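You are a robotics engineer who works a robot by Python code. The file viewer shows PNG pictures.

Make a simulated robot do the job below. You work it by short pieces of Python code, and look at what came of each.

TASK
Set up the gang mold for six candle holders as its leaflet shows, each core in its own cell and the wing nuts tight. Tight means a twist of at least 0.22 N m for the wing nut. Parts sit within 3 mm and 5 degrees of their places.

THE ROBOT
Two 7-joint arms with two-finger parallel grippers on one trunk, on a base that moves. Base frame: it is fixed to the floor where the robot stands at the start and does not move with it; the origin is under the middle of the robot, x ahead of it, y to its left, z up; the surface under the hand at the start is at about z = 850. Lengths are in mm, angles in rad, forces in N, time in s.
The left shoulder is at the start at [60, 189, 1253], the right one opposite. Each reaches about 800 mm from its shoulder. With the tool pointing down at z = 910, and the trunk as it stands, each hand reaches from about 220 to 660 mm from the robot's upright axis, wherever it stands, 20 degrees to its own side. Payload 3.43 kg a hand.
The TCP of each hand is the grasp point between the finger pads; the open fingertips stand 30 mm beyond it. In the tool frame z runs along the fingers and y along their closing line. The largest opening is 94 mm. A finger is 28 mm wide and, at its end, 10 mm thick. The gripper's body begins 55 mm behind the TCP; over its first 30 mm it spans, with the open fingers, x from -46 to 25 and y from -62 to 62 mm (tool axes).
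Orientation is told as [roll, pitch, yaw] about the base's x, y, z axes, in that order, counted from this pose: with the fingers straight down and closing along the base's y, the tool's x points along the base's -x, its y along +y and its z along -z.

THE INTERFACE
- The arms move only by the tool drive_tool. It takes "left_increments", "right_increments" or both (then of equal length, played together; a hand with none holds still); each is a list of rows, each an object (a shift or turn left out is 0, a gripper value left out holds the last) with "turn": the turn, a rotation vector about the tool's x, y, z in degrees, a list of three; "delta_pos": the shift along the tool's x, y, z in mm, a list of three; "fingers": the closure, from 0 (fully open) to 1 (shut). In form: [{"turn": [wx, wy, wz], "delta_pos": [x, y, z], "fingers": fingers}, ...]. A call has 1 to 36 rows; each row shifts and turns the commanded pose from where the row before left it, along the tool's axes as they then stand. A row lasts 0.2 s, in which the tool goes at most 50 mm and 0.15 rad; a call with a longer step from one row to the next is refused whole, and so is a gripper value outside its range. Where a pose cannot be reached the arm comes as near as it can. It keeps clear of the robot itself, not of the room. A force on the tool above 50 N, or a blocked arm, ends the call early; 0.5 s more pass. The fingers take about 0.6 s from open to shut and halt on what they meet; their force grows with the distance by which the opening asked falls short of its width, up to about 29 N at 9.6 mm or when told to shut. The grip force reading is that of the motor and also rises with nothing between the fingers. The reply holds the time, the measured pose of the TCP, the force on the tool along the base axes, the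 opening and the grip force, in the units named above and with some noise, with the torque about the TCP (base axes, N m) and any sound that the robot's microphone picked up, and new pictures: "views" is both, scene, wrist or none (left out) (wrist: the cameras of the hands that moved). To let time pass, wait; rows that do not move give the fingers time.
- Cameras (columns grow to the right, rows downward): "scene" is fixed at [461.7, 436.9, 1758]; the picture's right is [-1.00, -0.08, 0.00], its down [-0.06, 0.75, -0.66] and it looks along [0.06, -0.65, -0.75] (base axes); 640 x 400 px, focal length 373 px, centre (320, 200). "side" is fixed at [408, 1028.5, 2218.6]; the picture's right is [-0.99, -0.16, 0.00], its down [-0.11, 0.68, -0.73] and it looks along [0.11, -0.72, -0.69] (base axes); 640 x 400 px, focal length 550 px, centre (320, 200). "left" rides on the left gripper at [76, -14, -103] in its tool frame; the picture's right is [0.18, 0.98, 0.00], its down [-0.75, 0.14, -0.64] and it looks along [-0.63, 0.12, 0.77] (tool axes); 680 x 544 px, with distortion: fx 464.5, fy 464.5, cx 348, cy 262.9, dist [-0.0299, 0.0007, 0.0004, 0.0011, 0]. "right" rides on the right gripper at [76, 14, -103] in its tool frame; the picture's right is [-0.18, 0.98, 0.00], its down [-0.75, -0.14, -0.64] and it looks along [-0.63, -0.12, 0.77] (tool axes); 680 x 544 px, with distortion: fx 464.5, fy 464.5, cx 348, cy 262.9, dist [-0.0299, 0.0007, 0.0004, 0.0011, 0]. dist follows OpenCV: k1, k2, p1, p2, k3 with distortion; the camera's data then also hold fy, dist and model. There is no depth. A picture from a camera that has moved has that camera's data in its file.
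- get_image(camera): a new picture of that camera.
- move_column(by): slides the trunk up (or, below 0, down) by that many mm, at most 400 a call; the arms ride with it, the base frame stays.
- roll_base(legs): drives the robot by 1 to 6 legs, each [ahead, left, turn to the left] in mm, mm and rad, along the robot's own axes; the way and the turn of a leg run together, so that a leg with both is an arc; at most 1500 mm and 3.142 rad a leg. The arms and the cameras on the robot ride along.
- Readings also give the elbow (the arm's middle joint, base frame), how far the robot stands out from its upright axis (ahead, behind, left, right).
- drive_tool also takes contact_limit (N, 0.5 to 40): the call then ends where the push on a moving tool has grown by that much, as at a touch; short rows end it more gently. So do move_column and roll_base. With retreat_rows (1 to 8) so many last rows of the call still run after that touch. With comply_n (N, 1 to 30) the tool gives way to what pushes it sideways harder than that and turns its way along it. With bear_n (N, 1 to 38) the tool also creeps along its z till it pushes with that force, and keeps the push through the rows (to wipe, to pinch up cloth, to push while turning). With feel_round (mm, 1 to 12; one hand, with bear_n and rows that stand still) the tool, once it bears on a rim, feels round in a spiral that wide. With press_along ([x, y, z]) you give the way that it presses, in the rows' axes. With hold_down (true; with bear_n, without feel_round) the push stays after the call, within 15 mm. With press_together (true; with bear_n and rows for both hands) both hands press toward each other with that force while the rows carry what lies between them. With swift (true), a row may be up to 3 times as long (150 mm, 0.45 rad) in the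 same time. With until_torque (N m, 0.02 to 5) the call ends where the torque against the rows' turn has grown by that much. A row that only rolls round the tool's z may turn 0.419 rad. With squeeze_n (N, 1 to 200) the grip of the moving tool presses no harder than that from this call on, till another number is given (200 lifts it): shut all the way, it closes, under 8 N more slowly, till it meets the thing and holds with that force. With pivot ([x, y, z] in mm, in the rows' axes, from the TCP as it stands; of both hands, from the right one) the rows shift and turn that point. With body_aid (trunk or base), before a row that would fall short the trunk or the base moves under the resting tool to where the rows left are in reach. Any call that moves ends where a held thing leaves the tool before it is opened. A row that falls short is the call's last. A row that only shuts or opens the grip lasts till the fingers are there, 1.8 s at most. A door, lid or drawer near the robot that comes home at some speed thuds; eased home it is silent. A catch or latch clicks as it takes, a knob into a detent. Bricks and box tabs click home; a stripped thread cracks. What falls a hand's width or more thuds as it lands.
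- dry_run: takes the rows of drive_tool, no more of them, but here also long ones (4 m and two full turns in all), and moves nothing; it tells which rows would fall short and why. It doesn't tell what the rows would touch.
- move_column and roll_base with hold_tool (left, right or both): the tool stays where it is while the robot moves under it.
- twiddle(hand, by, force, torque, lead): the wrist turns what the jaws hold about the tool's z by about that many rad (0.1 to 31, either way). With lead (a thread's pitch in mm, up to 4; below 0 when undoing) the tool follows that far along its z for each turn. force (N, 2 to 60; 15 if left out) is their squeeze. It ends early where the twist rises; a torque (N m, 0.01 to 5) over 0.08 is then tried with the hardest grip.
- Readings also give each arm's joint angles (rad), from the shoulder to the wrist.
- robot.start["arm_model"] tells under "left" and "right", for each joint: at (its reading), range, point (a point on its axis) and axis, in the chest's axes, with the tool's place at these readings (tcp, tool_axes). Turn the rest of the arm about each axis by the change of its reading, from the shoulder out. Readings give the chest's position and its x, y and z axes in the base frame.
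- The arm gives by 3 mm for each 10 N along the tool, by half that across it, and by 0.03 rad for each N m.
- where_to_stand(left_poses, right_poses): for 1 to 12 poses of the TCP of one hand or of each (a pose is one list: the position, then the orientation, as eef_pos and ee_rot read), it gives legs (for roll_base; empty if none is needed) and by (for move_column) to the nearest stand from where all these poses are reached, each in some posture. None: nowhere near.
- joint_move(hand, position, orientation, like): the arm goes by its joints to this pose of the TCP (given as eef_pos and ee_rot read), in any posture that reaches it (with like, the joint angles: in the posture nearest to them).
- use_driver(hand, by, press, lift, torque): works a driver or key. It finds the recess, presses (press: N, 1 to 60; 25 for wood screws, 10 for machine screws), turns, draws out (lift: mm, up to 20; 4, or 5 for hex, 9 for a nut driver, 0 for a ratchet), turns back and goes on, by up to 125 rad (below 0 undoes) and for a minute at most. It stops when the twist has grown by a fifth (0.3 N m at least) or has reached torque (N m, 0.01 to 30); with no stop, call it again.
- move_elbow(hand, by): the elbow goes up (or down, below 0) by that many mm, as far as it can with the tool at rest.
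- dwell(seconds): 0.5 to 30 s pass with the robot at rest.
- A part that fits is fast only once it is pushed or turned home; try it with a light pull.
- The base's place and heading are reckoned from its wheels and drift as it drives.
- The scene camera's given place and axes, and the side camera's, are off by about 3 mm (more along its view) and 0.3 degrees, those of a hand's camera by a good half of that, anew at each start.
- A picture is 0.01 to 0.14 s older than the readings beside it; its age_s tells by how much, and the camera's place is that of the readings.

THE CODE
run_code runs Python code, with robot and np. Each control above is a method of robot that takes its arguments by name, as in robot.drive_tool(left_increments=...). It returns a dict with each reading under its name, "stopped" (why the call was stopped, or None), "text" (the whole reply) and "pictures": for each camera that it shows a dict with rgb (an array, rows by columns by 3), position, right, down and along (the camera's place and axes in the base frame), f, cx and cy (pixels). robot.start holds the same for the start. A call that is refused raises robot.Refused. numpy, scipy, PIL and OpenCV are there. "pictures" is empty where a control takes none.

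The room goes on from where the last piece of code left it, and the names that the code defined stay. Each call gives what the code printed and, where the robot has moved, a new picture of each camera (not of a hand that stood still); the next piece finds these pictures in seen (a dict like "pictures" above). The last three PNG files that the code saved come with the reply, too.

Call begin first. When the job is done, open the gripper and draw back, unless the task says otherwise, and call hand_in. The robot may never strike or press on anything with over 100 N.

Request:
begin()

```text
The code runs in /workdir/runs/start0.
t: 0.0
left_eef_pos: [333.8, 105.9, 1111.0]
left_ee_rot: [0.0, 0.0, 0.001]
left_wrist_force: [1.3, 0.4, 1.3]
left_torque: [0.01, -0.01, 0.03]
left_width: 94.2
left_grip_force: 0.1
left_joint angles: [-0.29, 0.098, 0.396, 2.135, 0.0, 0.515, 0.29]
left_elbow: [177.2, 152.3, 1533.5]
right_eef_pos: [237.3, -499.8, 1096.1]
right_ee_rot: [0.002, -0.001, 0.001]
right_wrist_force: [0.2, 0.6, 0.3]
right_torque: [0.02, 0.02, 0.02]
right_width: 93.9
right_grip_force: 0.1
right_joint angles: [1.051, 0.332, 0.335, 1.88, 0.0, 0.593, -1.051]
right_elbow: [148.9, -341.8, 1506.4]
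trunk travel left (down, up): [-825.0, 165.0]
robot x, y, heading: [0.1, -0.4, 0.003]
stands out: [384.0, 230.0, 269.0, 562.0]
chest position: [1.2, -2.3, 1252.9]
chest axes: [[1.0, 0.0, -0.0008], [0.0, 1.0, 0.0011], [0.0008, -0.0011, 1.0]]
at 0 s; pictures: scene, right, left, side
```

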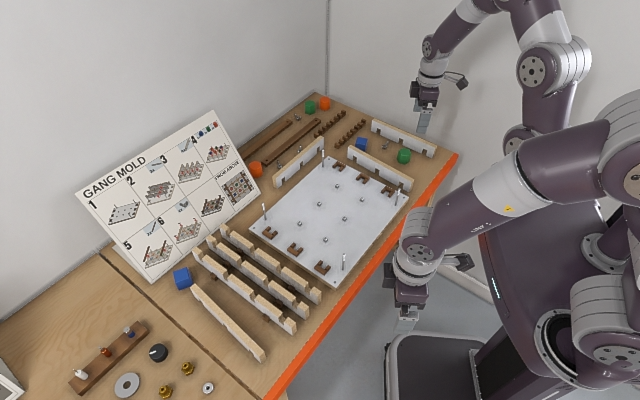

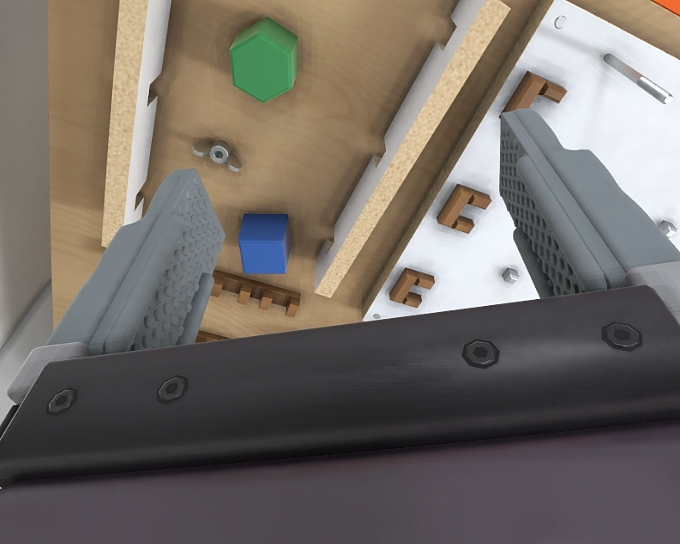

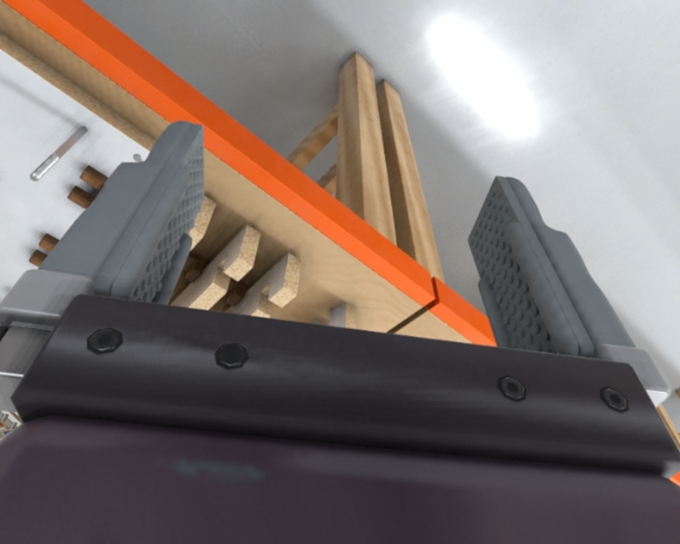

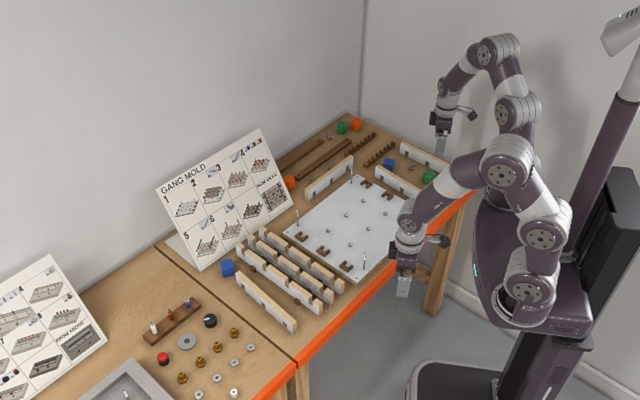

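```python
import numpy as np, cv2, os
from PIL import Image
print(os.getcwd(), os.listdir('.'))
S=robot.start
print(S.keys())
for k,v in S['pictures'].items():
    print(k,{a:(b if a!='rgb' else b.shape) for a,b in v.items()})
print(S['arm_model'])
im=S['pictures']['scene']['rgb']
Image.fromarray(im[80:400,60:470]).resize((1640,1280),Image.LANCZOS).save('a.png')
im=S['pictures']['side']['rgb']
Image.fromarray(im[100:380,140:480]).resize((1700,1400),Image.LANCZOS).save('b.png')
```

```text
/workdir/runs/start0 ['now.json', '.link', '.new', '.mark', '.shown', 'printed.txt', 'pics']
dict_keys(['stopped', 'text', 't', 'left_eef_pos', 'left_ee_rot', 'left_wrist_force', 'left_torque', 'left_width', 'left_grip_force', 'left_joint angles', 'left_elbow', 'right_eef_pos', 'right_ee_rot', 'right_wrist_force', 'right_torque', 'right_width', 'right_grip_force', 'right_joint angles', 'right_elbow', 'trunk travel left (down, up)', 'robot x, y, heading', 'stands out', 'chest position', 'chest axes', 'pictures', 'arm_model'])
scene {'position': array([ 461.7,  436.9, 1758. ]), 'right': array([-0.9965, -0.0839,  0.    ]), 'down': array([-0.0632,  0.7514, -0.6569]), 'along': array([ 0.0551, -0.6545, -0.754 ]), 'f': 372.8, 'cx': 320.0, 'cy': 200.0, 'age_s': 0.016, 'rgb': (400, 640, 3)}
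right {'position': array([ 162. , -484.5, 1199.2]), 'right': array([1.855e-01, 9.826e-01, 1.000e-04]), 'down': array([ 0.7544, -0.1424,  0.6408]), 'along': array([ 0.6296, -0.1188, -0.7677]), 'f': 464.5, 'cx': 348.0, 'cy': 262.9, 'fy': 464.5, 'dist': array([-0.0299,  0.0007,  0.0004,  0.0011,  0.    ]), 'model': 'radial', 'age_s': 0.035, 'rgb': (544, 680, 3)}
left {'position': array([ 256.6,   90.6, 1211.8]), 'right': array([-0.1837,  0.983 ,  0.0027]), 'down': array([0.7547, 0.1392, 0.6412]), 'along': array([ 0.63  ,  0.1198, -0.7673]), 'f': 464.5, 'cx': 348.0, 'cy': 262.9, 'fy': 464.5, 'dist': array([-0.0299,  0.0007,  0.0004,  0.0011,  0.    ]), 'model': 'radial', 'age_s': 0.042, 'rgb': (544, 680, 3)}
side {'position': array([ 408. , 1028.5, 2218.6]), 'right': array([-0.9877, -0.1565,  0.    ]), 'down': array([-0.1072,  0.6768, -0.7283]), 'along': array([ 0.114 , -0.7194, -0.6852]), 'f': 549.5, 'cx': 320.0, 'cy': 200.0, 'age_s': 0.04, 'rgb': (400, 640, 3)}
{'left': {'at': [-0.28972, 0.09721, 0.39549, 2.13506, 0.0, 0.514, 0.28972], 'range': [[-2.25147, 2.25147], [-0.31416, 2.70526], [-0.45379, 1.65806], [0.03491, 2.56563], [-2.86234, 2.86234], [-2.00713, 0.95993], [-3.00197, 3.00197]], 'point': [[59.1, 190.1, -99.8], [59.1, 190.2, 0.2], [73.7, 186.0, 158.3], [174.8, 156.0, 281.8], [244.6, 135.1, 223.6], [331.4, 109.1, 63.5], [331.4, 109.0, -6.5]], 'axis': [[-0.0008, 0.0011, 1.0], [0.2857, 0.9583, -0.0009], [0.2857, 0.9583, -0.0009], [0.2857, 0.9583, -0.0009], [-0.4717, 0.1414, 0.8703], [0.2858, 0.9583, -0.0008], [-0.0006, 0.0011, 1.0]], 'slides': [False, False, False, False, False, False, False], 'tcp': [331.5, 108.9, -141.5], 'tool_axes': [[-1.0, 0.0, -0.0006], [0.0, 1.0, -0.0011], [0.0006, -0.0011, -1.0]]}, 'right': {'at': [1.04999, 0.33214, 0.33598, 1.88042, -0.00017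, 0.59324, -1.04999], 'range': [[-2.25147, 2.25147], [-0.31416, 2.70526], [-0.45379, 1.65806], [0.03491, 2.56563], [-2.86234, 2.86234], [-2.00713, 0.95993], [-3.00197, 3.00197]], 'point': [[59.1, -187.5, -99.3], [59.1, -187.4, 0.7], [84.7, -232.2, 150.8], [147.1, -341.0, 254.1], [185.5, -407.9, 201.9], [236.8, -497.3, 49.5], [236.9, -497.4, -20.5]], 'axis': [[0.0008, -0.0011, -1.0], [0.8674, 0.4976, 0.0001], [0.8674, 0.4976, 0.0001], [0.8674, 0.4976, 0.0001], [0.2788, -0.4858, -0.8284], [0.8673, 0.4977, 0.0], [0.0007, -0.0012, -1.0]], 'slides': [False, False, False, False, False, False, False], 'tcp': [237.0, -497.5, -155.5], 'tool_axes': [[-1.0, -0.0001, -0.0007], [-0.0001, 1.0, -0.0012], [0.0007, -0.0012, -1.0]]}}
at 0 s; pictures: a.png, b.png
```

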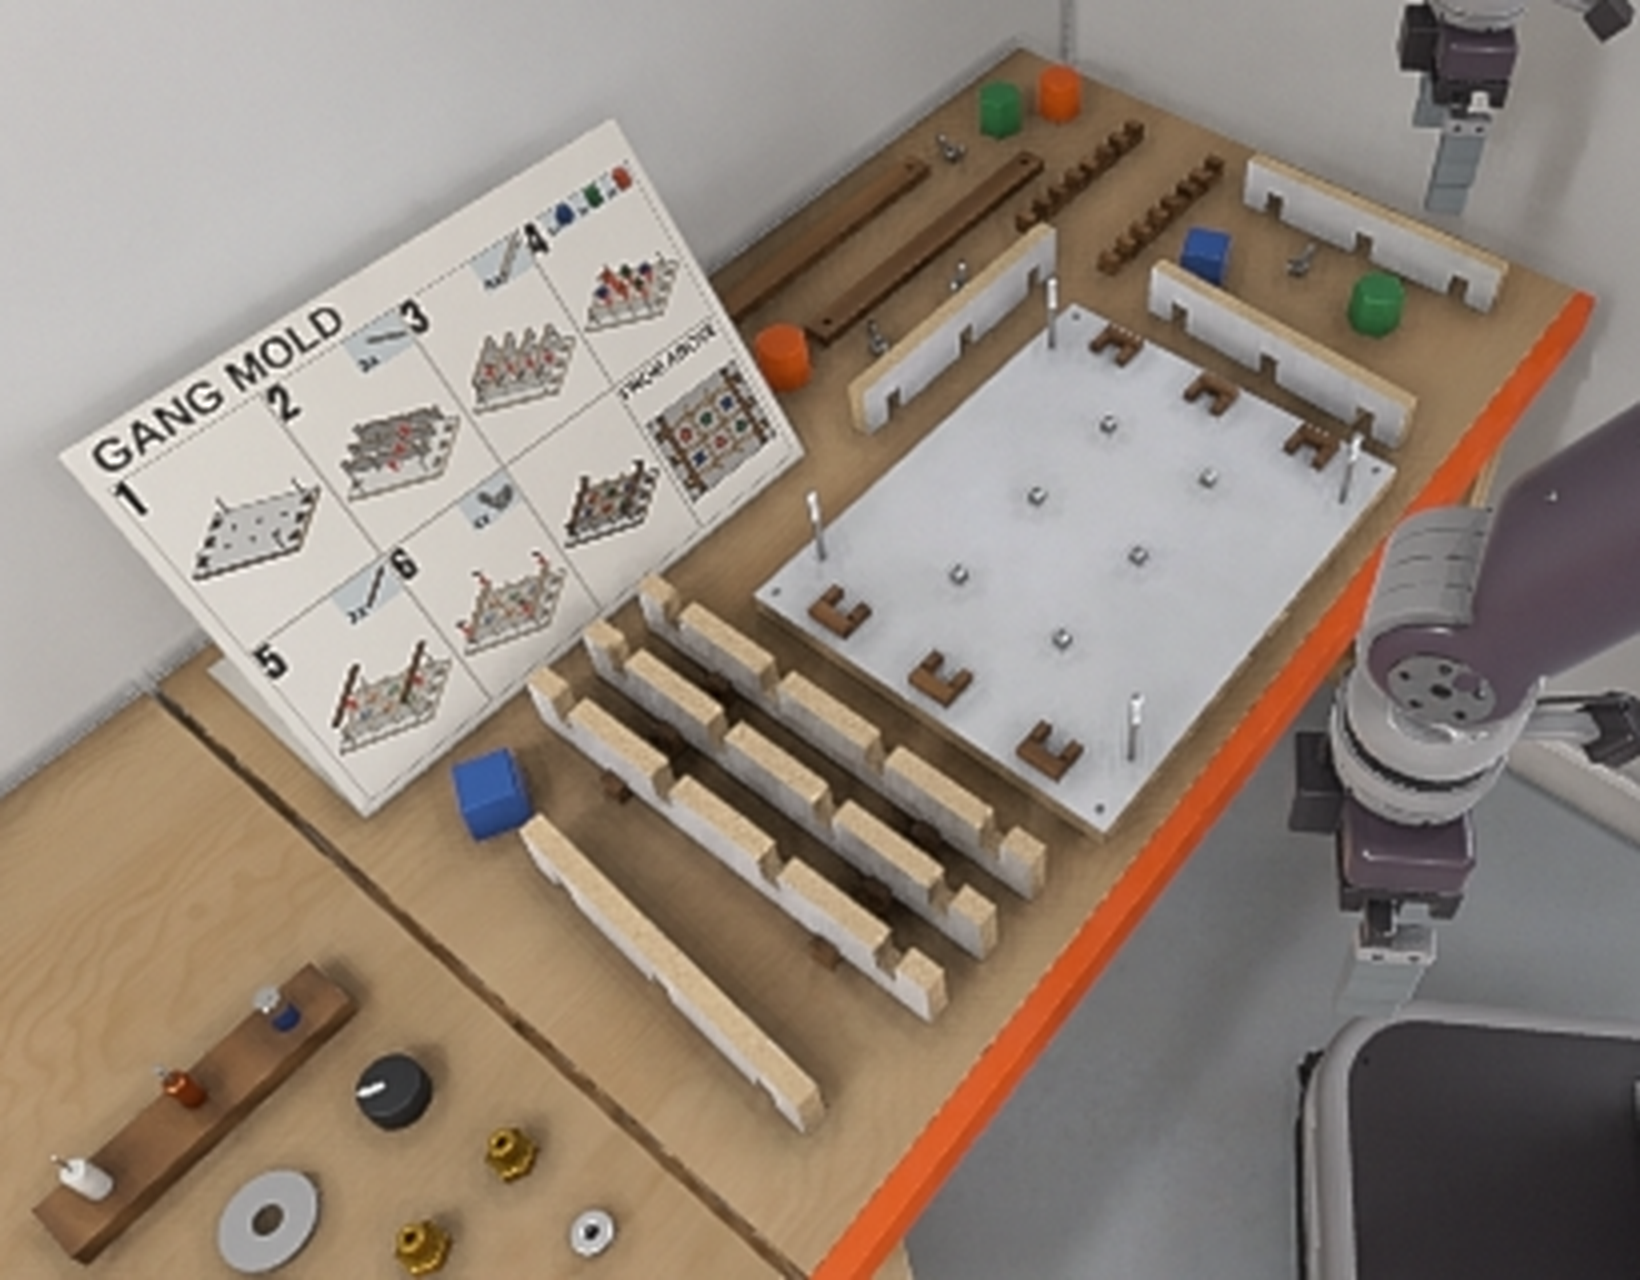

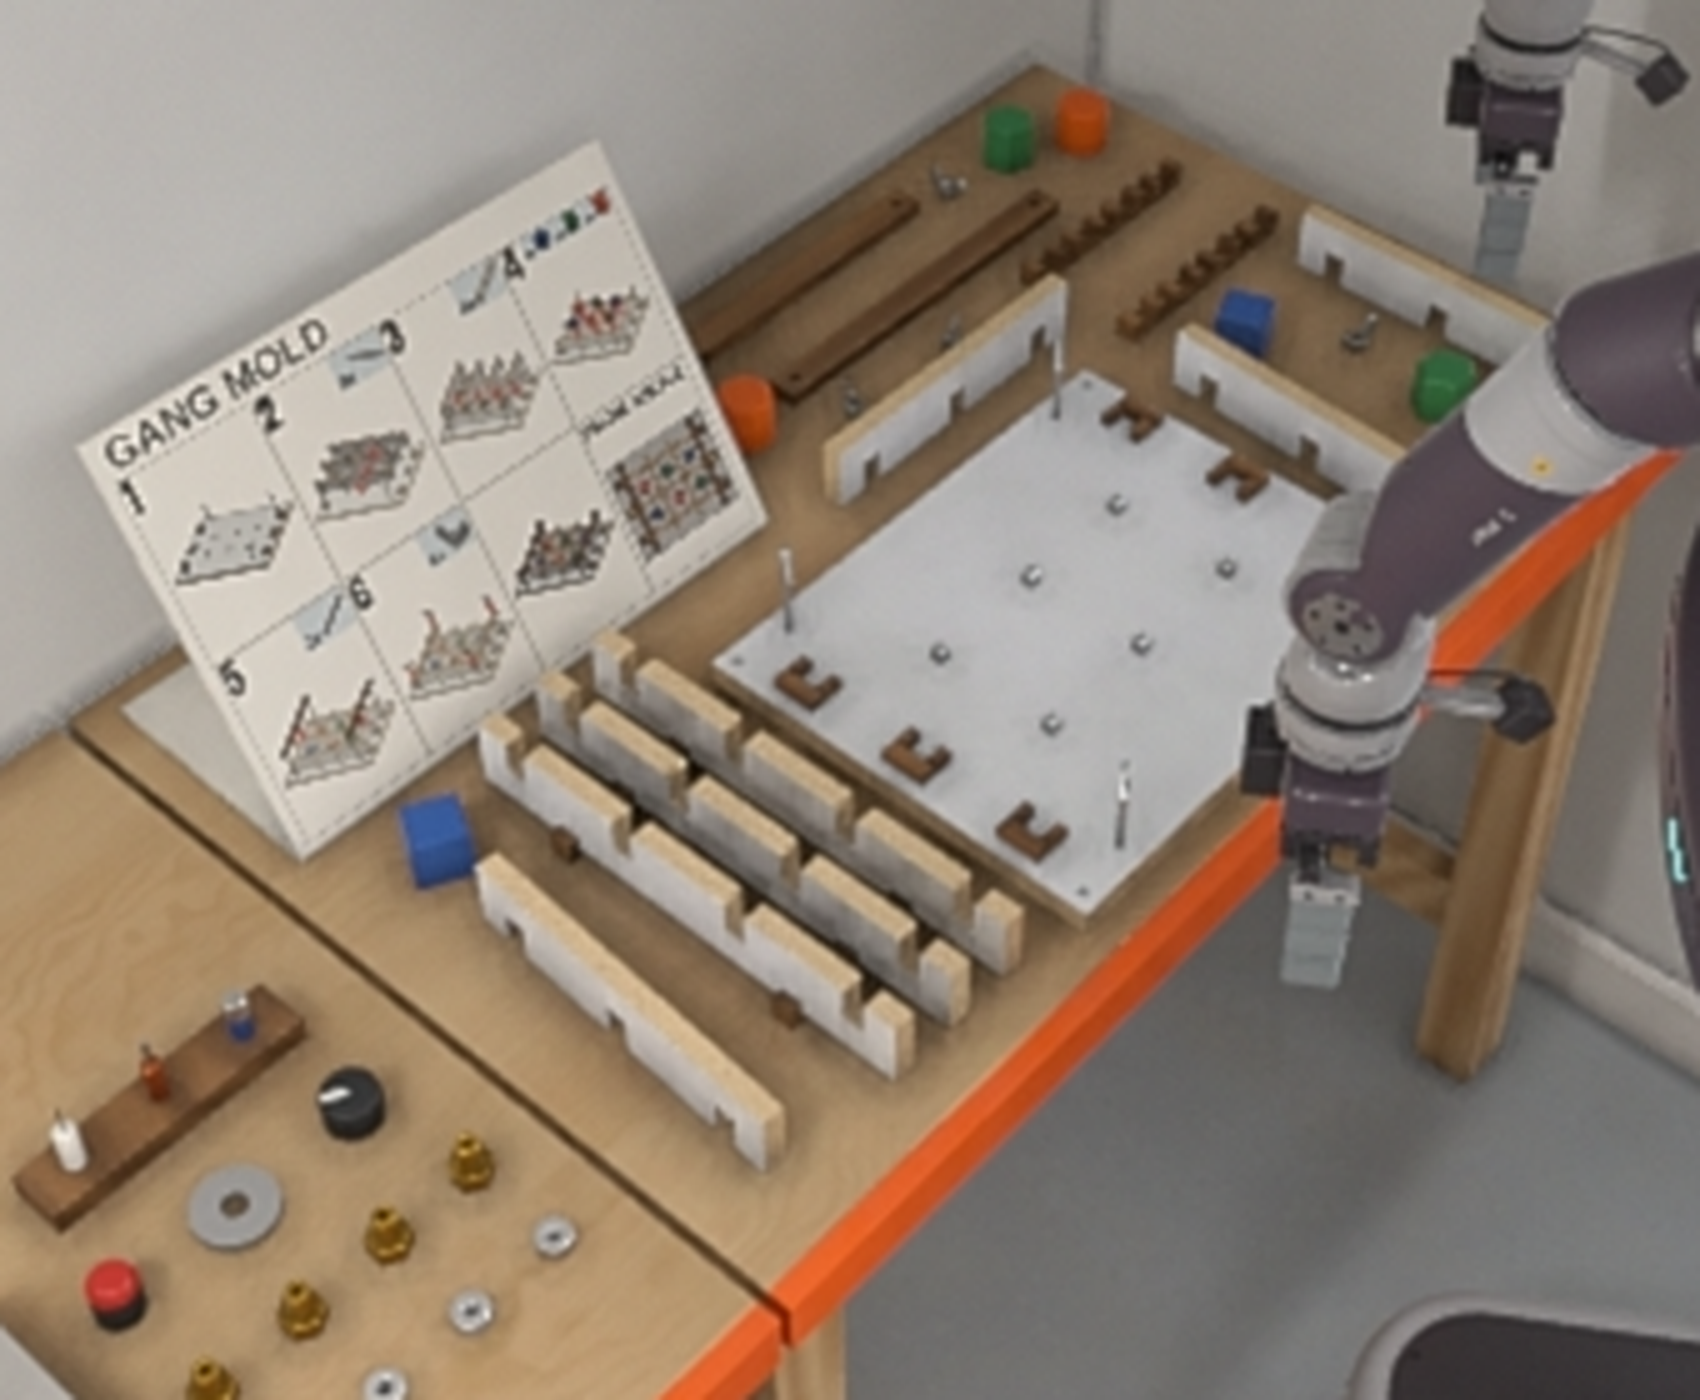

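```python
lib = r'''
import numpy as np, cv2, pickle
from PIL import Image, ImageDraw
from scipy.spatial.transform import Rotation as Rot
from scipy.optimize import least_squares
np.set_printoptions(precision=2, suppress=True, linewidth=150)
R0=np.diag([-1.,1,-1])
def rpy2R(r): return Rot.from_euler('xyz',r).as_matrix()@R0
def R2rpy(R): return Rot.from_matrix(R@R0).as_euler('xyz')
def camR(c):
    M=np.array([c['right'],c['down'],c['along']],float).T
    U,_,V=np.linalg.svd(M); return U@V
def Kof(c): return np.array([[c['f'],0,c['cx']],[0,c.get('fy',c['f']),c['cy']],[0,0,1.]])
def ray(c,uv):
    uv=np.array(uv,float).reshape(-1,1,2)
    d=np.array(c.get('dist',np.zeros(5)),float)
    n=cv2.undistortPoints(uv,Kof(c),d).reshape(-1,2)
    v=np.c_[n,np.ones(len(n))]@camR(c).T
    return v/np.linalg.norm(v,axis=1)[:,None]
def bp(c,uv,z):
    v=ray(c,uv); p=np.array(c['position'],float)
    t=(z-p[2])/v[:,2]
    r=p+v*t[:,None]
    return r[0] if np.array(uv).ndim==1 else r
def proj(c,P):
    P=np.array(P,float); one=P.ndim==1
    Q=(P.reshape(-1,3)-c['position'])@camR(c)
    x=Q[:,0]/Q[:,2]; y=Q[:,1]/Q[:,2]
    k1,k2,p1,p2,k3=np.array(c.get('dist',np.zeros(5)),float)
    r2=x*x+y*y; f=1+k1*r2+k2*r2*r2+k3*r2**3
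    xd=x*f+2*p1*x*y+p2*(r2+2*x*x); yd=y*f+p1*(r2+2*y*y)+2*p2*x*y
    uv=np.c_[c['f']*xd+c['cx'],c.get('fy',c['f'])*yd+c['cy']]
    return uv[0] if one else uv
def tri(obs):
    A=np.zeros((3,3));b=np.zeros(3)
    for c,uv in obs:
        v=ray(c,uv)[0]; M=np.eye(3)-np.outer(v,v); A+=M; b+=M@c['position']
    p=np.linalg.solve(A,b)
    return p,[np.round(proj(c,p)-uv,1) for c,uv in obs]
def crop(c,box,s,name,grid=0):
    im=c['rgb'] if isinstance(c,dict) else c
    x0,y0,x1,y1=box
    I=Image.fromarray(im[y0:y1,x0:x1]).resize((int((x1-x0)*s),int((y1-y0)*s)),Image.BICUBIC)
    if grid:
        d=ImageDraw.Draw(I)
        for x in range((x0//grid+1)*grid,x1,grid):
            X=(x-x0+.5)*s; d.line([X,0,X,8],fill=(255,0,0)); d.text((X+2,8),str(x),fill=(255,0,0))
        for y in range((y0//grid+1)*grid,y1,grid):
            Y=(y-y0+.5)*s; d.line([0,Y,8,Y],fill=(255,0,0)); d.text((10,Y-4),str(y),fill=(255,0,0))
    if name: I.save(name)
    return I
'''
open('lib.py','w').write(lib); exec(lib)
sc=S['pictures']['scene']; sd=S['pictures']['side']
A=lambda x,y:(60+x/4-.5,80+y/4-.5)
B=lambda x,y:(140+x/5-.5,100+y/5-.5)
pts={'plateFL':((757,592),(713,660)),'plateNL':((1103,828),(1085,912)),'plateFR':((1073,303),(1087,368)),
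'pin1':((959,574),(940,652)),'pin2':((1037,495),(1031,575)),'pin3':((1108,424),(1117,504)),'pin4':((1062,638),(1051,723)),'pin5':((1138,554),(1142,643)),'pin6':((1208,478),(1226,568)),
'leafTL':((60,455),(78,447)),'leafTR':((612,120),(598,141)),'leafBR':((803,453),(768,520)),'leafBL':((366,815),(304,860)),'tablecorner':((1020,48),(1037,64)),'studNL':((1137,695),(1125,763))}
for k,(a,b) in pts.items():
    print(k,tri([(sc,A(*a)),(sd,B(*b))]), bp(sc,A(*a),850))
for k,a in {'edge1':(1595,295),'edge2':(880,1280),'plateNR':(1395,465)}.items(): print(k,bp(sc,A(*a),850))
```

```text
plateFL (array([ 729.34, -204.8 ,  877.55]), [array([-1. , -0.6]), array([0.8, 0.6])]) [ 734.27 -222.86  850.  ]
plateNL (array([461.96, -29.95, 882.8 ]), [array([-0.2,  0. ]), array([ 0.2, -0. ])]) [461.37 -47.57 850.  ]
plateFR (array([ 507.26, -389.58, 1010.91]), [array([ 0.3, -0.1]), array([-0.3,  0.1])]) [ 518.16 -566.98  850.  ]
pin1 (array([ 577.33, -207.99,  909.28]), [array([-0.6, -0.1]), array([0.5, 0.1])]) [ 583.6  -252.79  850.  ]
pin2 (array([ 526.16, -272.35,  925.92]), [array([-0.4,  0. ]), array([0.3, 0. ])]) [ 530.89 -337.2   850.  ]
pin3 (array([ 476.74, -335.21,  939.88]), [array([ 0., -0.]), array([-0.,  0.])]) [ 478.48 -420.    850.  ]
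pin4 (array([ 498.96, -160.97,  905.38]), [array([-0.3,  0. ]), array([ 0.3, -0. ])]) [ 500.47 -199.96  850.  ]
pin5 (array([ 448.6 , -234.99,  911.54]), [array([ 0., -0.]), array([-0.,  0.])]) [ 447.72 -283.8   850.  ]
pin6 (array([ 399.32, -305.92,  919.15]), [array([ 0.1, -0.1]), array([-0.1,  0.1])]) [ 394.53 -366.85  850.  ]
leafTL (array([1088.62, -103.3 , 1108.4 ]), [array([-0.5, -1.3]), array([0.3, 1. ])]) [1333.42 -313.01  850.  ]
leafTR (array([ 856.5 , -462.33, 1104.  ]), [array([ 0.1, -1.1]), array([-0.1,  0.9])]) [1008.12 -804.32  850.  ]
leafBR (array([ 718.61, -338.01,  884.04]), [array([-0.6, -0.5]), array([0.5, 0.4])]) [ 726.35 -366.32  850.  ]
leafBL (array([957.34, -14.03, 855.17]), [array([-0.5, -0.4]), array([0.4, 0.4])]) [958.41 -15.47 850.  ]
tablecorner (array([  625.22, -1171.58,   719.63]), [array([-0.2,  0. ]), array([ 0.2, -0. ])]) [ 604.   -969.79  850.  ]
studNL (array([446.47, -73.55, 974.32]), [array([-0.4,  0.1]), array([ 0.3, -0. ])]) [ 443.06 -154.86  850.  ]
edge1 [  47.35 -617.38  850.  ]
edge2 [568.08 237.04 850.  ]
plateNR [ 242.69 -393.77  850.  ]
at 0 s; pictures: none, as the robot has not moved
```

```python
lib2 = r'''
ST={'r':robot.start}
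def upd(r):
    ST['r']=r; return r
def pose(h,r=None):
    r=r or ST['r']; return np.array(r[h+'_eef_pos'],float), rpy2R(r[h+'_ee_rot'])
def rows_between(p0,Ra,p1,Rb,step=40,astep=0.13,fingers=None,nmin=1):
    rv=Rot.from_matrix(Ra.T@Rb).as_rotvec(); d=np.array(p1,float)-p0
    n=max(nmin,int(np.ceil(np.linalg.norm(d)/step)),int(np.ceil(np.linalg.norm(rv)/astep)))
    rows=[];R=Ra.copy(); dR=Rot.from_rotvec(rv/n).as_matrix()
    for i in range(n):
        row={'delta_pos':[float(x) for x in R.T@d/n],'turn':[float(x) for x in np.degrees(rv/n)]}
        if fingers is not None: row['fingers']=float(fingers)
        rows.append(row); R=R@dR
    return rows
def path_rows(h,way,step=40,astep=0.13,fingers=None):
    p,R=pose(h); rows=[]
    for q,Q in way:
        q=p if q is None else np.array(q,float); Q=R if Q is None else Q
        rows+=rows_between(p,R,q,Q,step,astep,fingers); p,R=q,Q
    return rows
def drive(h,rows,**kw):
    for i in range(0,len(rows),36):
        r=upd(robot.drive_tool(**{h+'_increments':rows[i:i+36]},**kw))
        if r['stopped']: print('STOP:',r['stopped']); break
    return r
def dry(h,way):
    rows=path_rows(h,way)
    if len(rows)>36: rows=path_rows(h,way,150,0.45)
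    r=robot.dry_run(**{h+'_increments':rows}); return r['text']
def go(h,p=None,R=None,step=40,astep=0.13,fingers=None,**kw):
    return drive(h,path_rows(h,[(p,R)],step,astep,fingers),**kw)
def pic(cam):
    r=robot.get_image(camera=cam); return r['pictures'][cam]
def Rz(a): return Rot.from_euler('z',a,degrees=True).as_matrix()
def Ry(a): return Rot.from_euler('y',a,degrees=True).as_matrix()
def Rx(a): return Rot.from_euler('x',a,degrees=True).as_matrix()
TH=-31.4
RT=Rz(TH)
def W(p): return np.array(p,float)@RT.T
def T(p): return np.array(p,float)@RT
def ori(yaw=0,tilt=0,roll=0): return RT@Rz(yaw)@Ry(-tilt)@Rx(roll)@R0
def show(h):
    r=ST['r']; p,R=pose(h)
    print(h,'T',T(p),'rpyT',np.degrees(R2rpy(RT.T@R)),'F',T(r[h+'_wrist_force']),'tq',T(r[h+'_torque']),'w',r[h+'_width'],'g',r[h+'_grip_force'],'q',np.array(r[h+'_joint angles']))
'''
open('lib2.py','w').write(lib2); exec(lib2)
show('left');show('right')
print(dry('right',[([330,-230,1130],R0)]))
r=go('right',[330,-230,1130],R0)
print(r['text'])
```

```text
left T [ 229.74  264.3  1111.  ] rpyT [ 0.    0.   31.46] F [0.9  1.02 1.3 ] tq [ 0.01 -0.    0.03] w 94.2 g 0.1 q [-0.29  0.1   0.4   2.13  0.    0.52  0.29]
right T [ 462.95 -302.97 1096.1 ] rpyT [ 0.11 -0.06 31.46] F [-0.14  0.62  0.3 ] tq [0.01 0.03 0.02] w 93.9 g 0.1 q [ 1.05  0.33  0.34  1.88  0.    0.59 -1.05]
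every row is in reach
t: 2.1
left_eef_pos: [333.8, 108.0, 1109.8]
left_ee_rot: [0.0, 0.002, 0.001]
left_wrist_force: [0.1, 0.2, 0.1]
left_torque: [0.01, 0.01, -0.04]
left_width: 94.2
left_grip_force: 0.1
left_joint angles: [-0.291, 0.098, 0.394, 2.133, -0.002, 0.517, 0.293]
left_elbow: [177.2, 152.3, 1533.5]
right_eef_pos: [330.9, -230.9, 1128.6]
right_ee_rot: [-0.001, 0.004, 0.001]
right_wrist_force: [0.5, 0.5, 0.7]
right_torque: [0.02, 0.02, 0.03]
right_width: 93.9
right_grip_force: 0.1
right_joint angles: [0.152, 0.033, 0.368, 2.171, -0.009, 0.569, -0.145]
right_elbow: [156.1, -204.4, 1543.9]
right joints allow a turn about the tool's z of: [3.142, -2.793]
trunk travel left (down, up): [-825.0, 165.0]
robot x, y, heading: [0.1, -0.4, 0.003]
stands out: [385.0, 230.0, 271.0, 293.0]
chest position: [0.3, -0.4, 1252.2]
chest axes: [[1.0, -0.0001, -0.001], [0.0001, 1.0, -0.0001], [0.001, 0.0001, 1.0]]
at 2 s; pictures: scene, right, side
```

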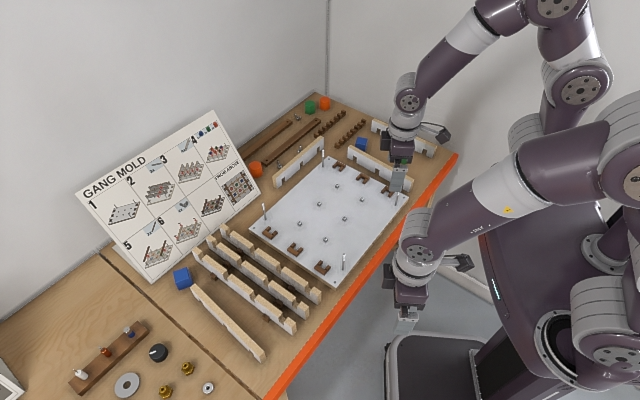

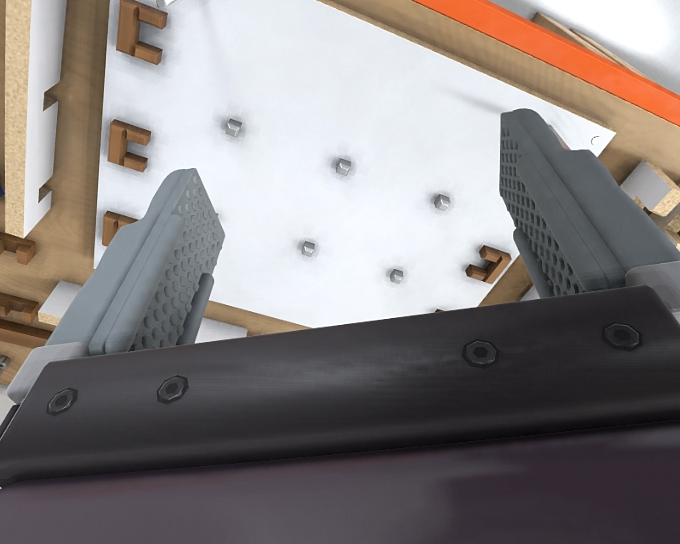

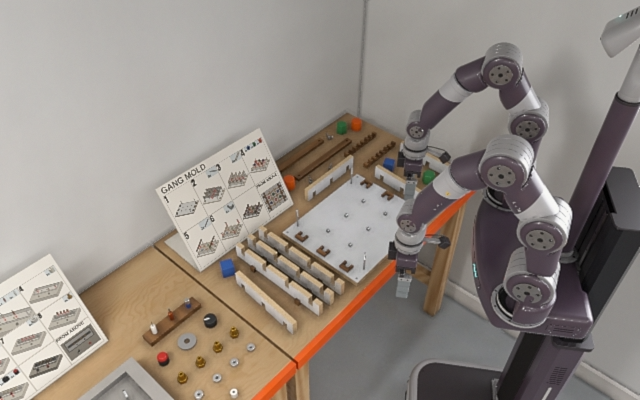

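```python
r=upd(robot.roll_base(legs=[[0,0,np.radians(TH)-0.003]]))
print(r['text']); show('left'); show('right')
```

```text
t: 4.2
left_eef_pos: [339.4, -85.7, 1110.7]
left_ee_rot: [0.002, 0.0, -0.56]
left_wrist_force: [0.9, -0.3, 0.1]
left_torque: [0.02, 0.0, 0.0]
left_width: 94.2
left_grip_force: 0.0
left_joint angles: [-0.29, 0.098, 0.394, 2.133, -0.002, 0.517, 0.293]
left_elbow: [231.9, 36.8, 1532.9]
right_eef_pos: [158.6, -372.0, 1129.8]
right_ee_rot: [0.002, 0.001, -0.562]
right_wrist_force: [-0.8, 0.2, 0.6]
right_torque: [-0.02, -0.01, 0.0]
right_width: 93.9
right_grip_force: 0.1
right_joint angles: [0.154, 0.033, 0.37, 2.173, 0.002, 0.567, -0.155]
right_elbow: [23.5, -255.0, 1544.4]
trunk travel left (down, up): [-825.0, 165.0]
robot x, y, heading: [0.3, 1.1, -0.558]
stands out: [384.0, 252.0, 270.0, 293.0]
chest position: [1.6, -1.2, 1252.5]
chest axes: [[0.8475, -0.5307, -0.001], [0.5307, 0.8475, 0.0001], [0.0007, -0.0006, 1.0]]
left T [ 334.35  103.68 1110.7 ] rpyT [ 0.11 -0.   -0.69] F [0.92 0.21 0.1 ] tq [0.02 0.01 0.  ] w 94.2 g 0.0 q [-0.29  0.1   0.39  2.13 -0.    0.52  0.29]
right T [ 329.19 -234.89 1129.8 ] rpyT [ 0.11  0.06 -0.8 ] F [-0.79 -0.25  0.6 ] tq [-0.01 -0.02  0.  ] w 93.9 g 0.1 q [ 0.15  0.03  0.37  2.17  0.    0.57 -0.15]
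at 4 s; pictures: scene, right, left, side
```

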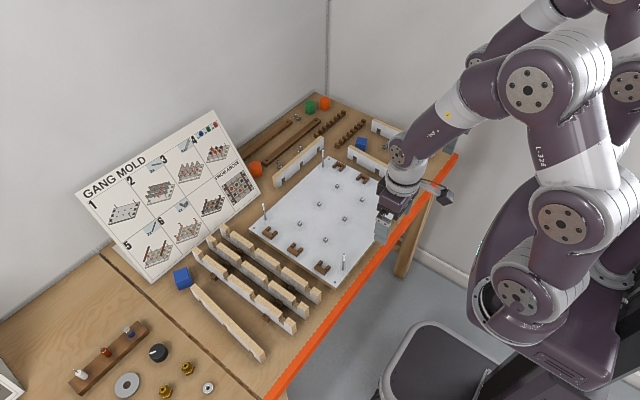

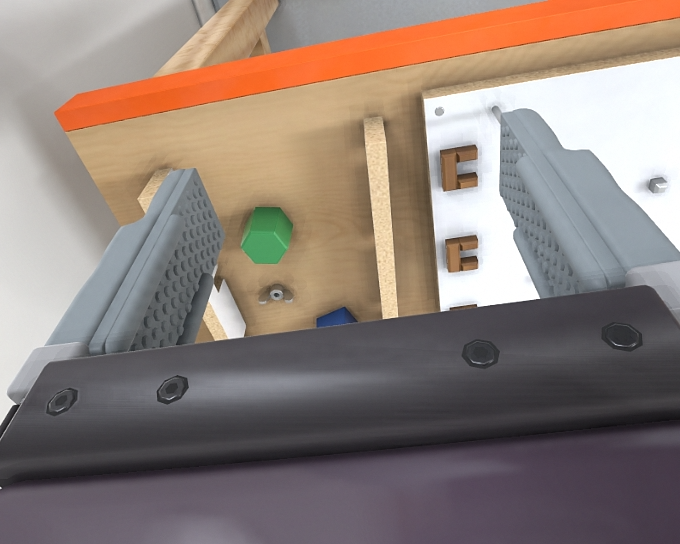

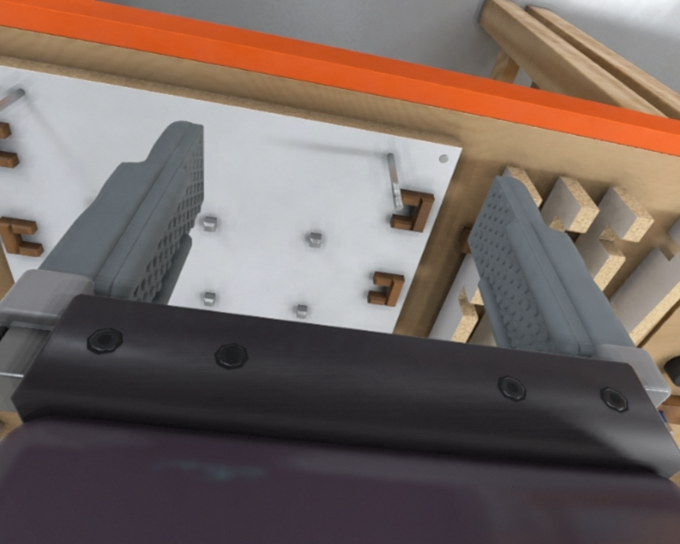

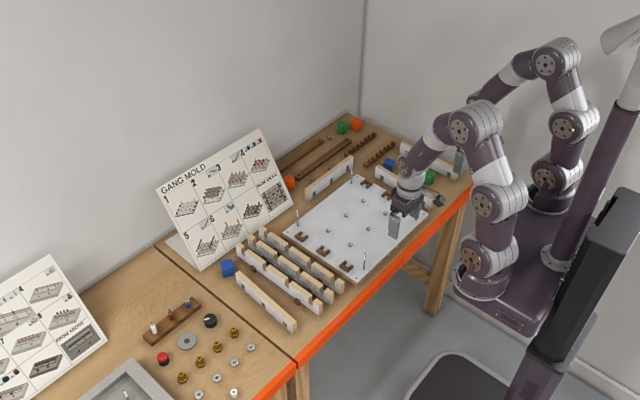

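```python
CAM={'left':np.array([76,-14,-103.]),'right':np.array([76,14,-103.])}
def campose(h,camT,R): return W(camT)-R@CAM[h]
R=ori(-5,38)
p=campose('left',[560,280,1130],R); print(T(p))
print(dry('left',[(p,R)]))
r=go('left',p,R); show('left')
c=pic('left'); Image.fromarray(c['rgb'][:380][::-1,::-1]).resize((1700,950),Image.LANCZOS).save('a.png')
```

```text
[ 684.05  283.2  1095.63]
every row is in reach
left T [ 686.75  284.11 1095.2 ] rpyT [  0.29 -37.87  -4.98] F [-0.01 -0.36 -0.6 ] tq [-0.03 -0.03 -0.01] w 94.2 g 0.1 q [ 0.22  0.8   0.35  1.09  0.6   0.32 -0.81]
at 7 s; pictures: scene, left, side, a.png
```

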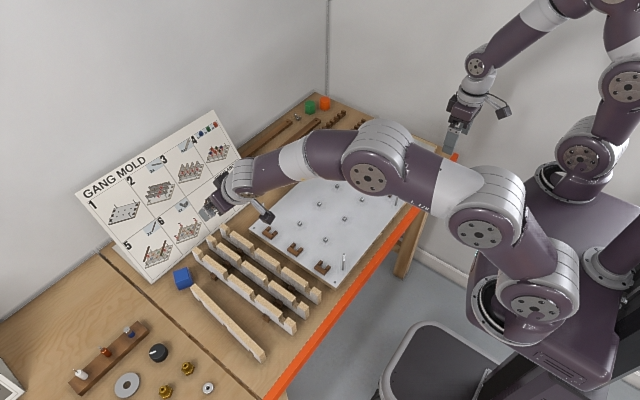

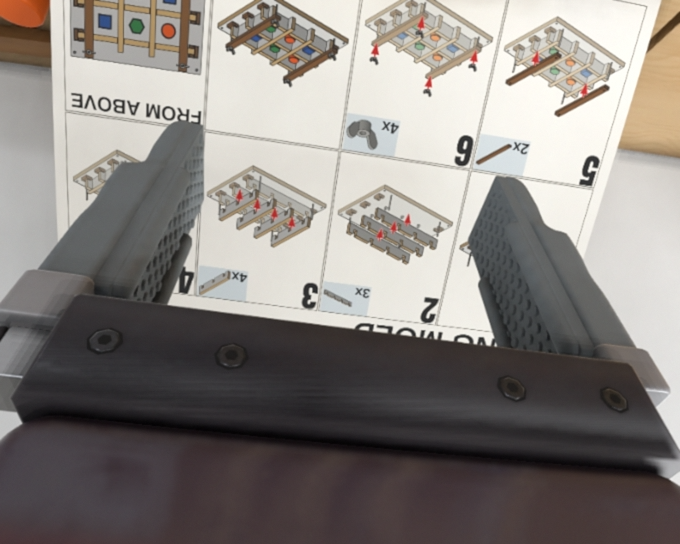

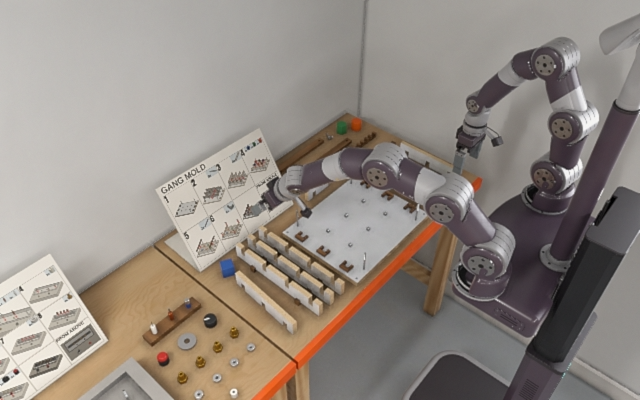

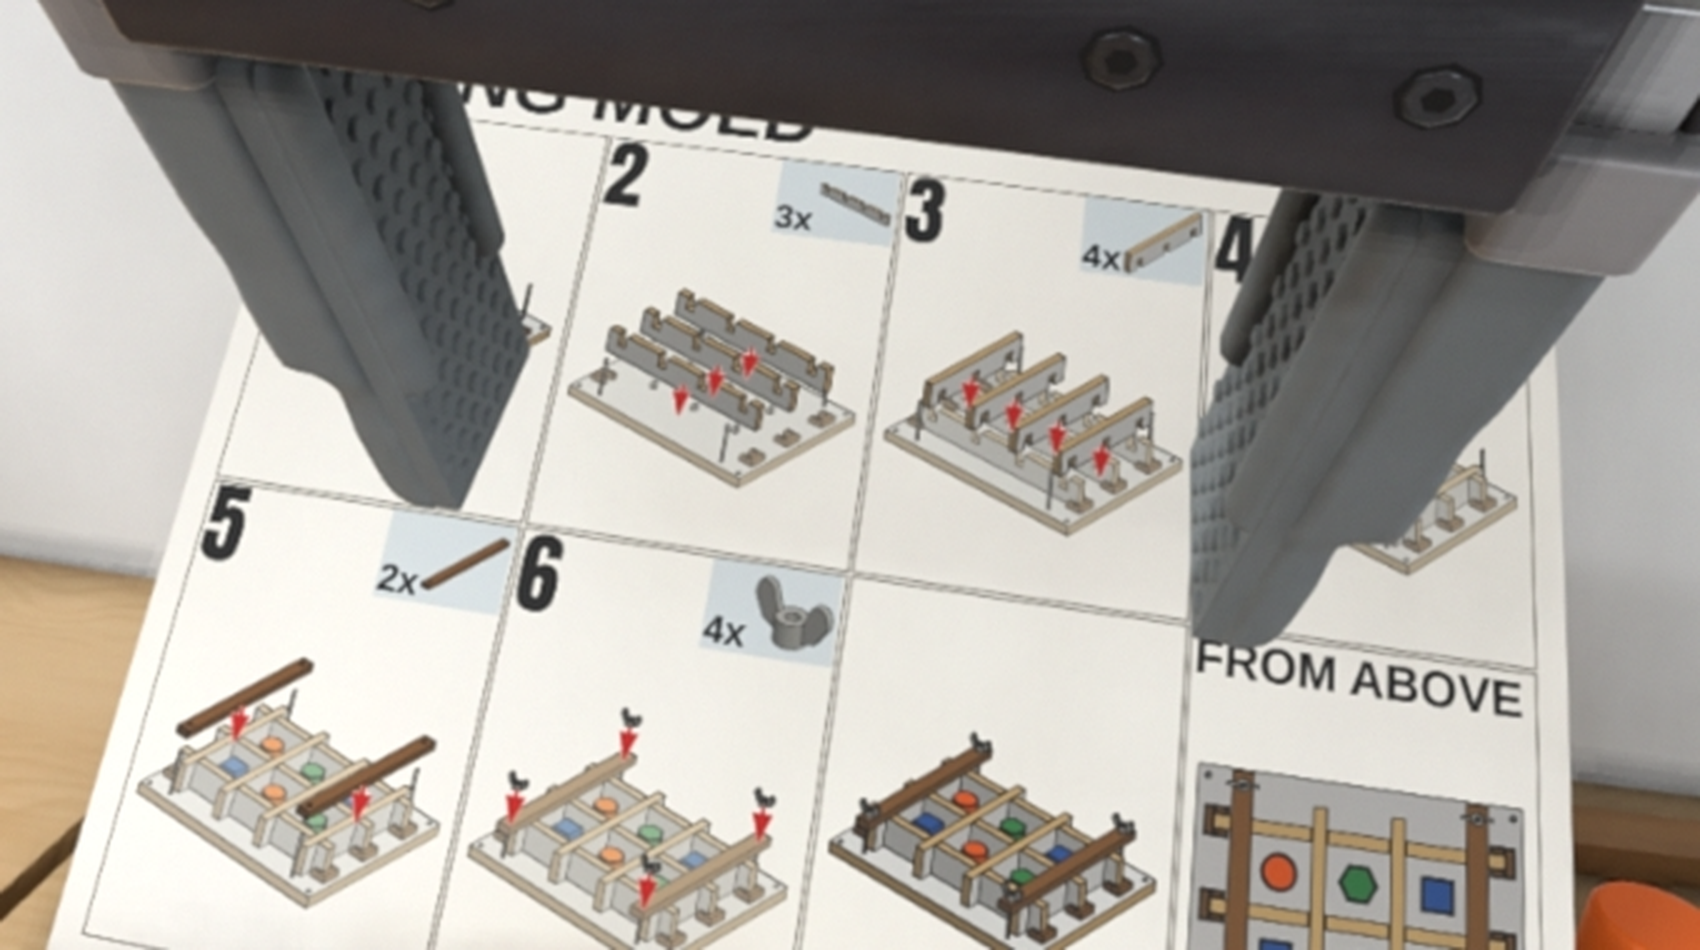

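```python
def rectify(c,name=None,s=4,box=(0,0,420,297)):
    # leaflet plane approx
    O=np.array([1088.6,-103.3,1108.4]); ex=np.array([726.35,-366.3,850])-np.array([958.4,-15.5,850]); ex/=np.linalg.norm(ex)
    ey=np.array([958.4,-15.5,850])-O; ey-=ex*(ey@ex); ey/=np.linalg.norm(ey)
    xs=np.arange(box[0],box[2],1/s); ys=np.arange(box[1],box[3],1/s)
    X,Y=np.meshgrid(xs,ys); P=O+X[...,None]*ex+Y[...,None]*ey
    uv=proj(c,P.reshape(-1,3)).reshape(len(ys),len(xs),2).astype(np.float32)
    im=cv2.remap(c['rgb'],uv[...,0],uv[...,1],cv2.INTER_CUBIC)
    if name: Image.fromarray(im).save(name)
    return im
R=ori(-7,32)
p=campose('left',[620,150,1060],R); print(T(p)); print(dry('left',[(p,R)]))
r=go('left',p,R); show('left')
c1=pic('left'); rectify(c1,'a.png',6,(200,120,440,310))
R=ori(-7,36)
p=campose('left',[640,150,1150],R); print(T(p)); t=dry('left',[(p,R)]); print(t)
r=go('left',p,R); show('left')
c2=pic('left'); rectify(c2,'b.png',6,(200,0,440,190))
```

```text
[ 739.85  149.39 1012.92]
every row is in reach
left T [ 736.97  144.07 1014.2 ] rpyT [  0.   -31.97  -6.93] F [ 0.65  0.28 -0.1 ] tq [0.01 0.01 0.01] w 94.2 g 0.0 q [-0.04  1.3   0.06  0.74  0.08  0.48 -0.13]
[ 762.82  149.02 1111.34]
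every row is in reach
left T [ 762.66  152.84 1110.2 ] rpyT [ -0.29 -36.1   -6.82] F [ 0.27 -0.07 -0.4 ] tq [-0.02 -0.01  0.  ] w 94.2 g 0.1 q [-0.02  1.24 -0.02  0.68  0.09  0.62 -0.14]
at 10 s; pictures: scene, left, side, a.png, b.png
```

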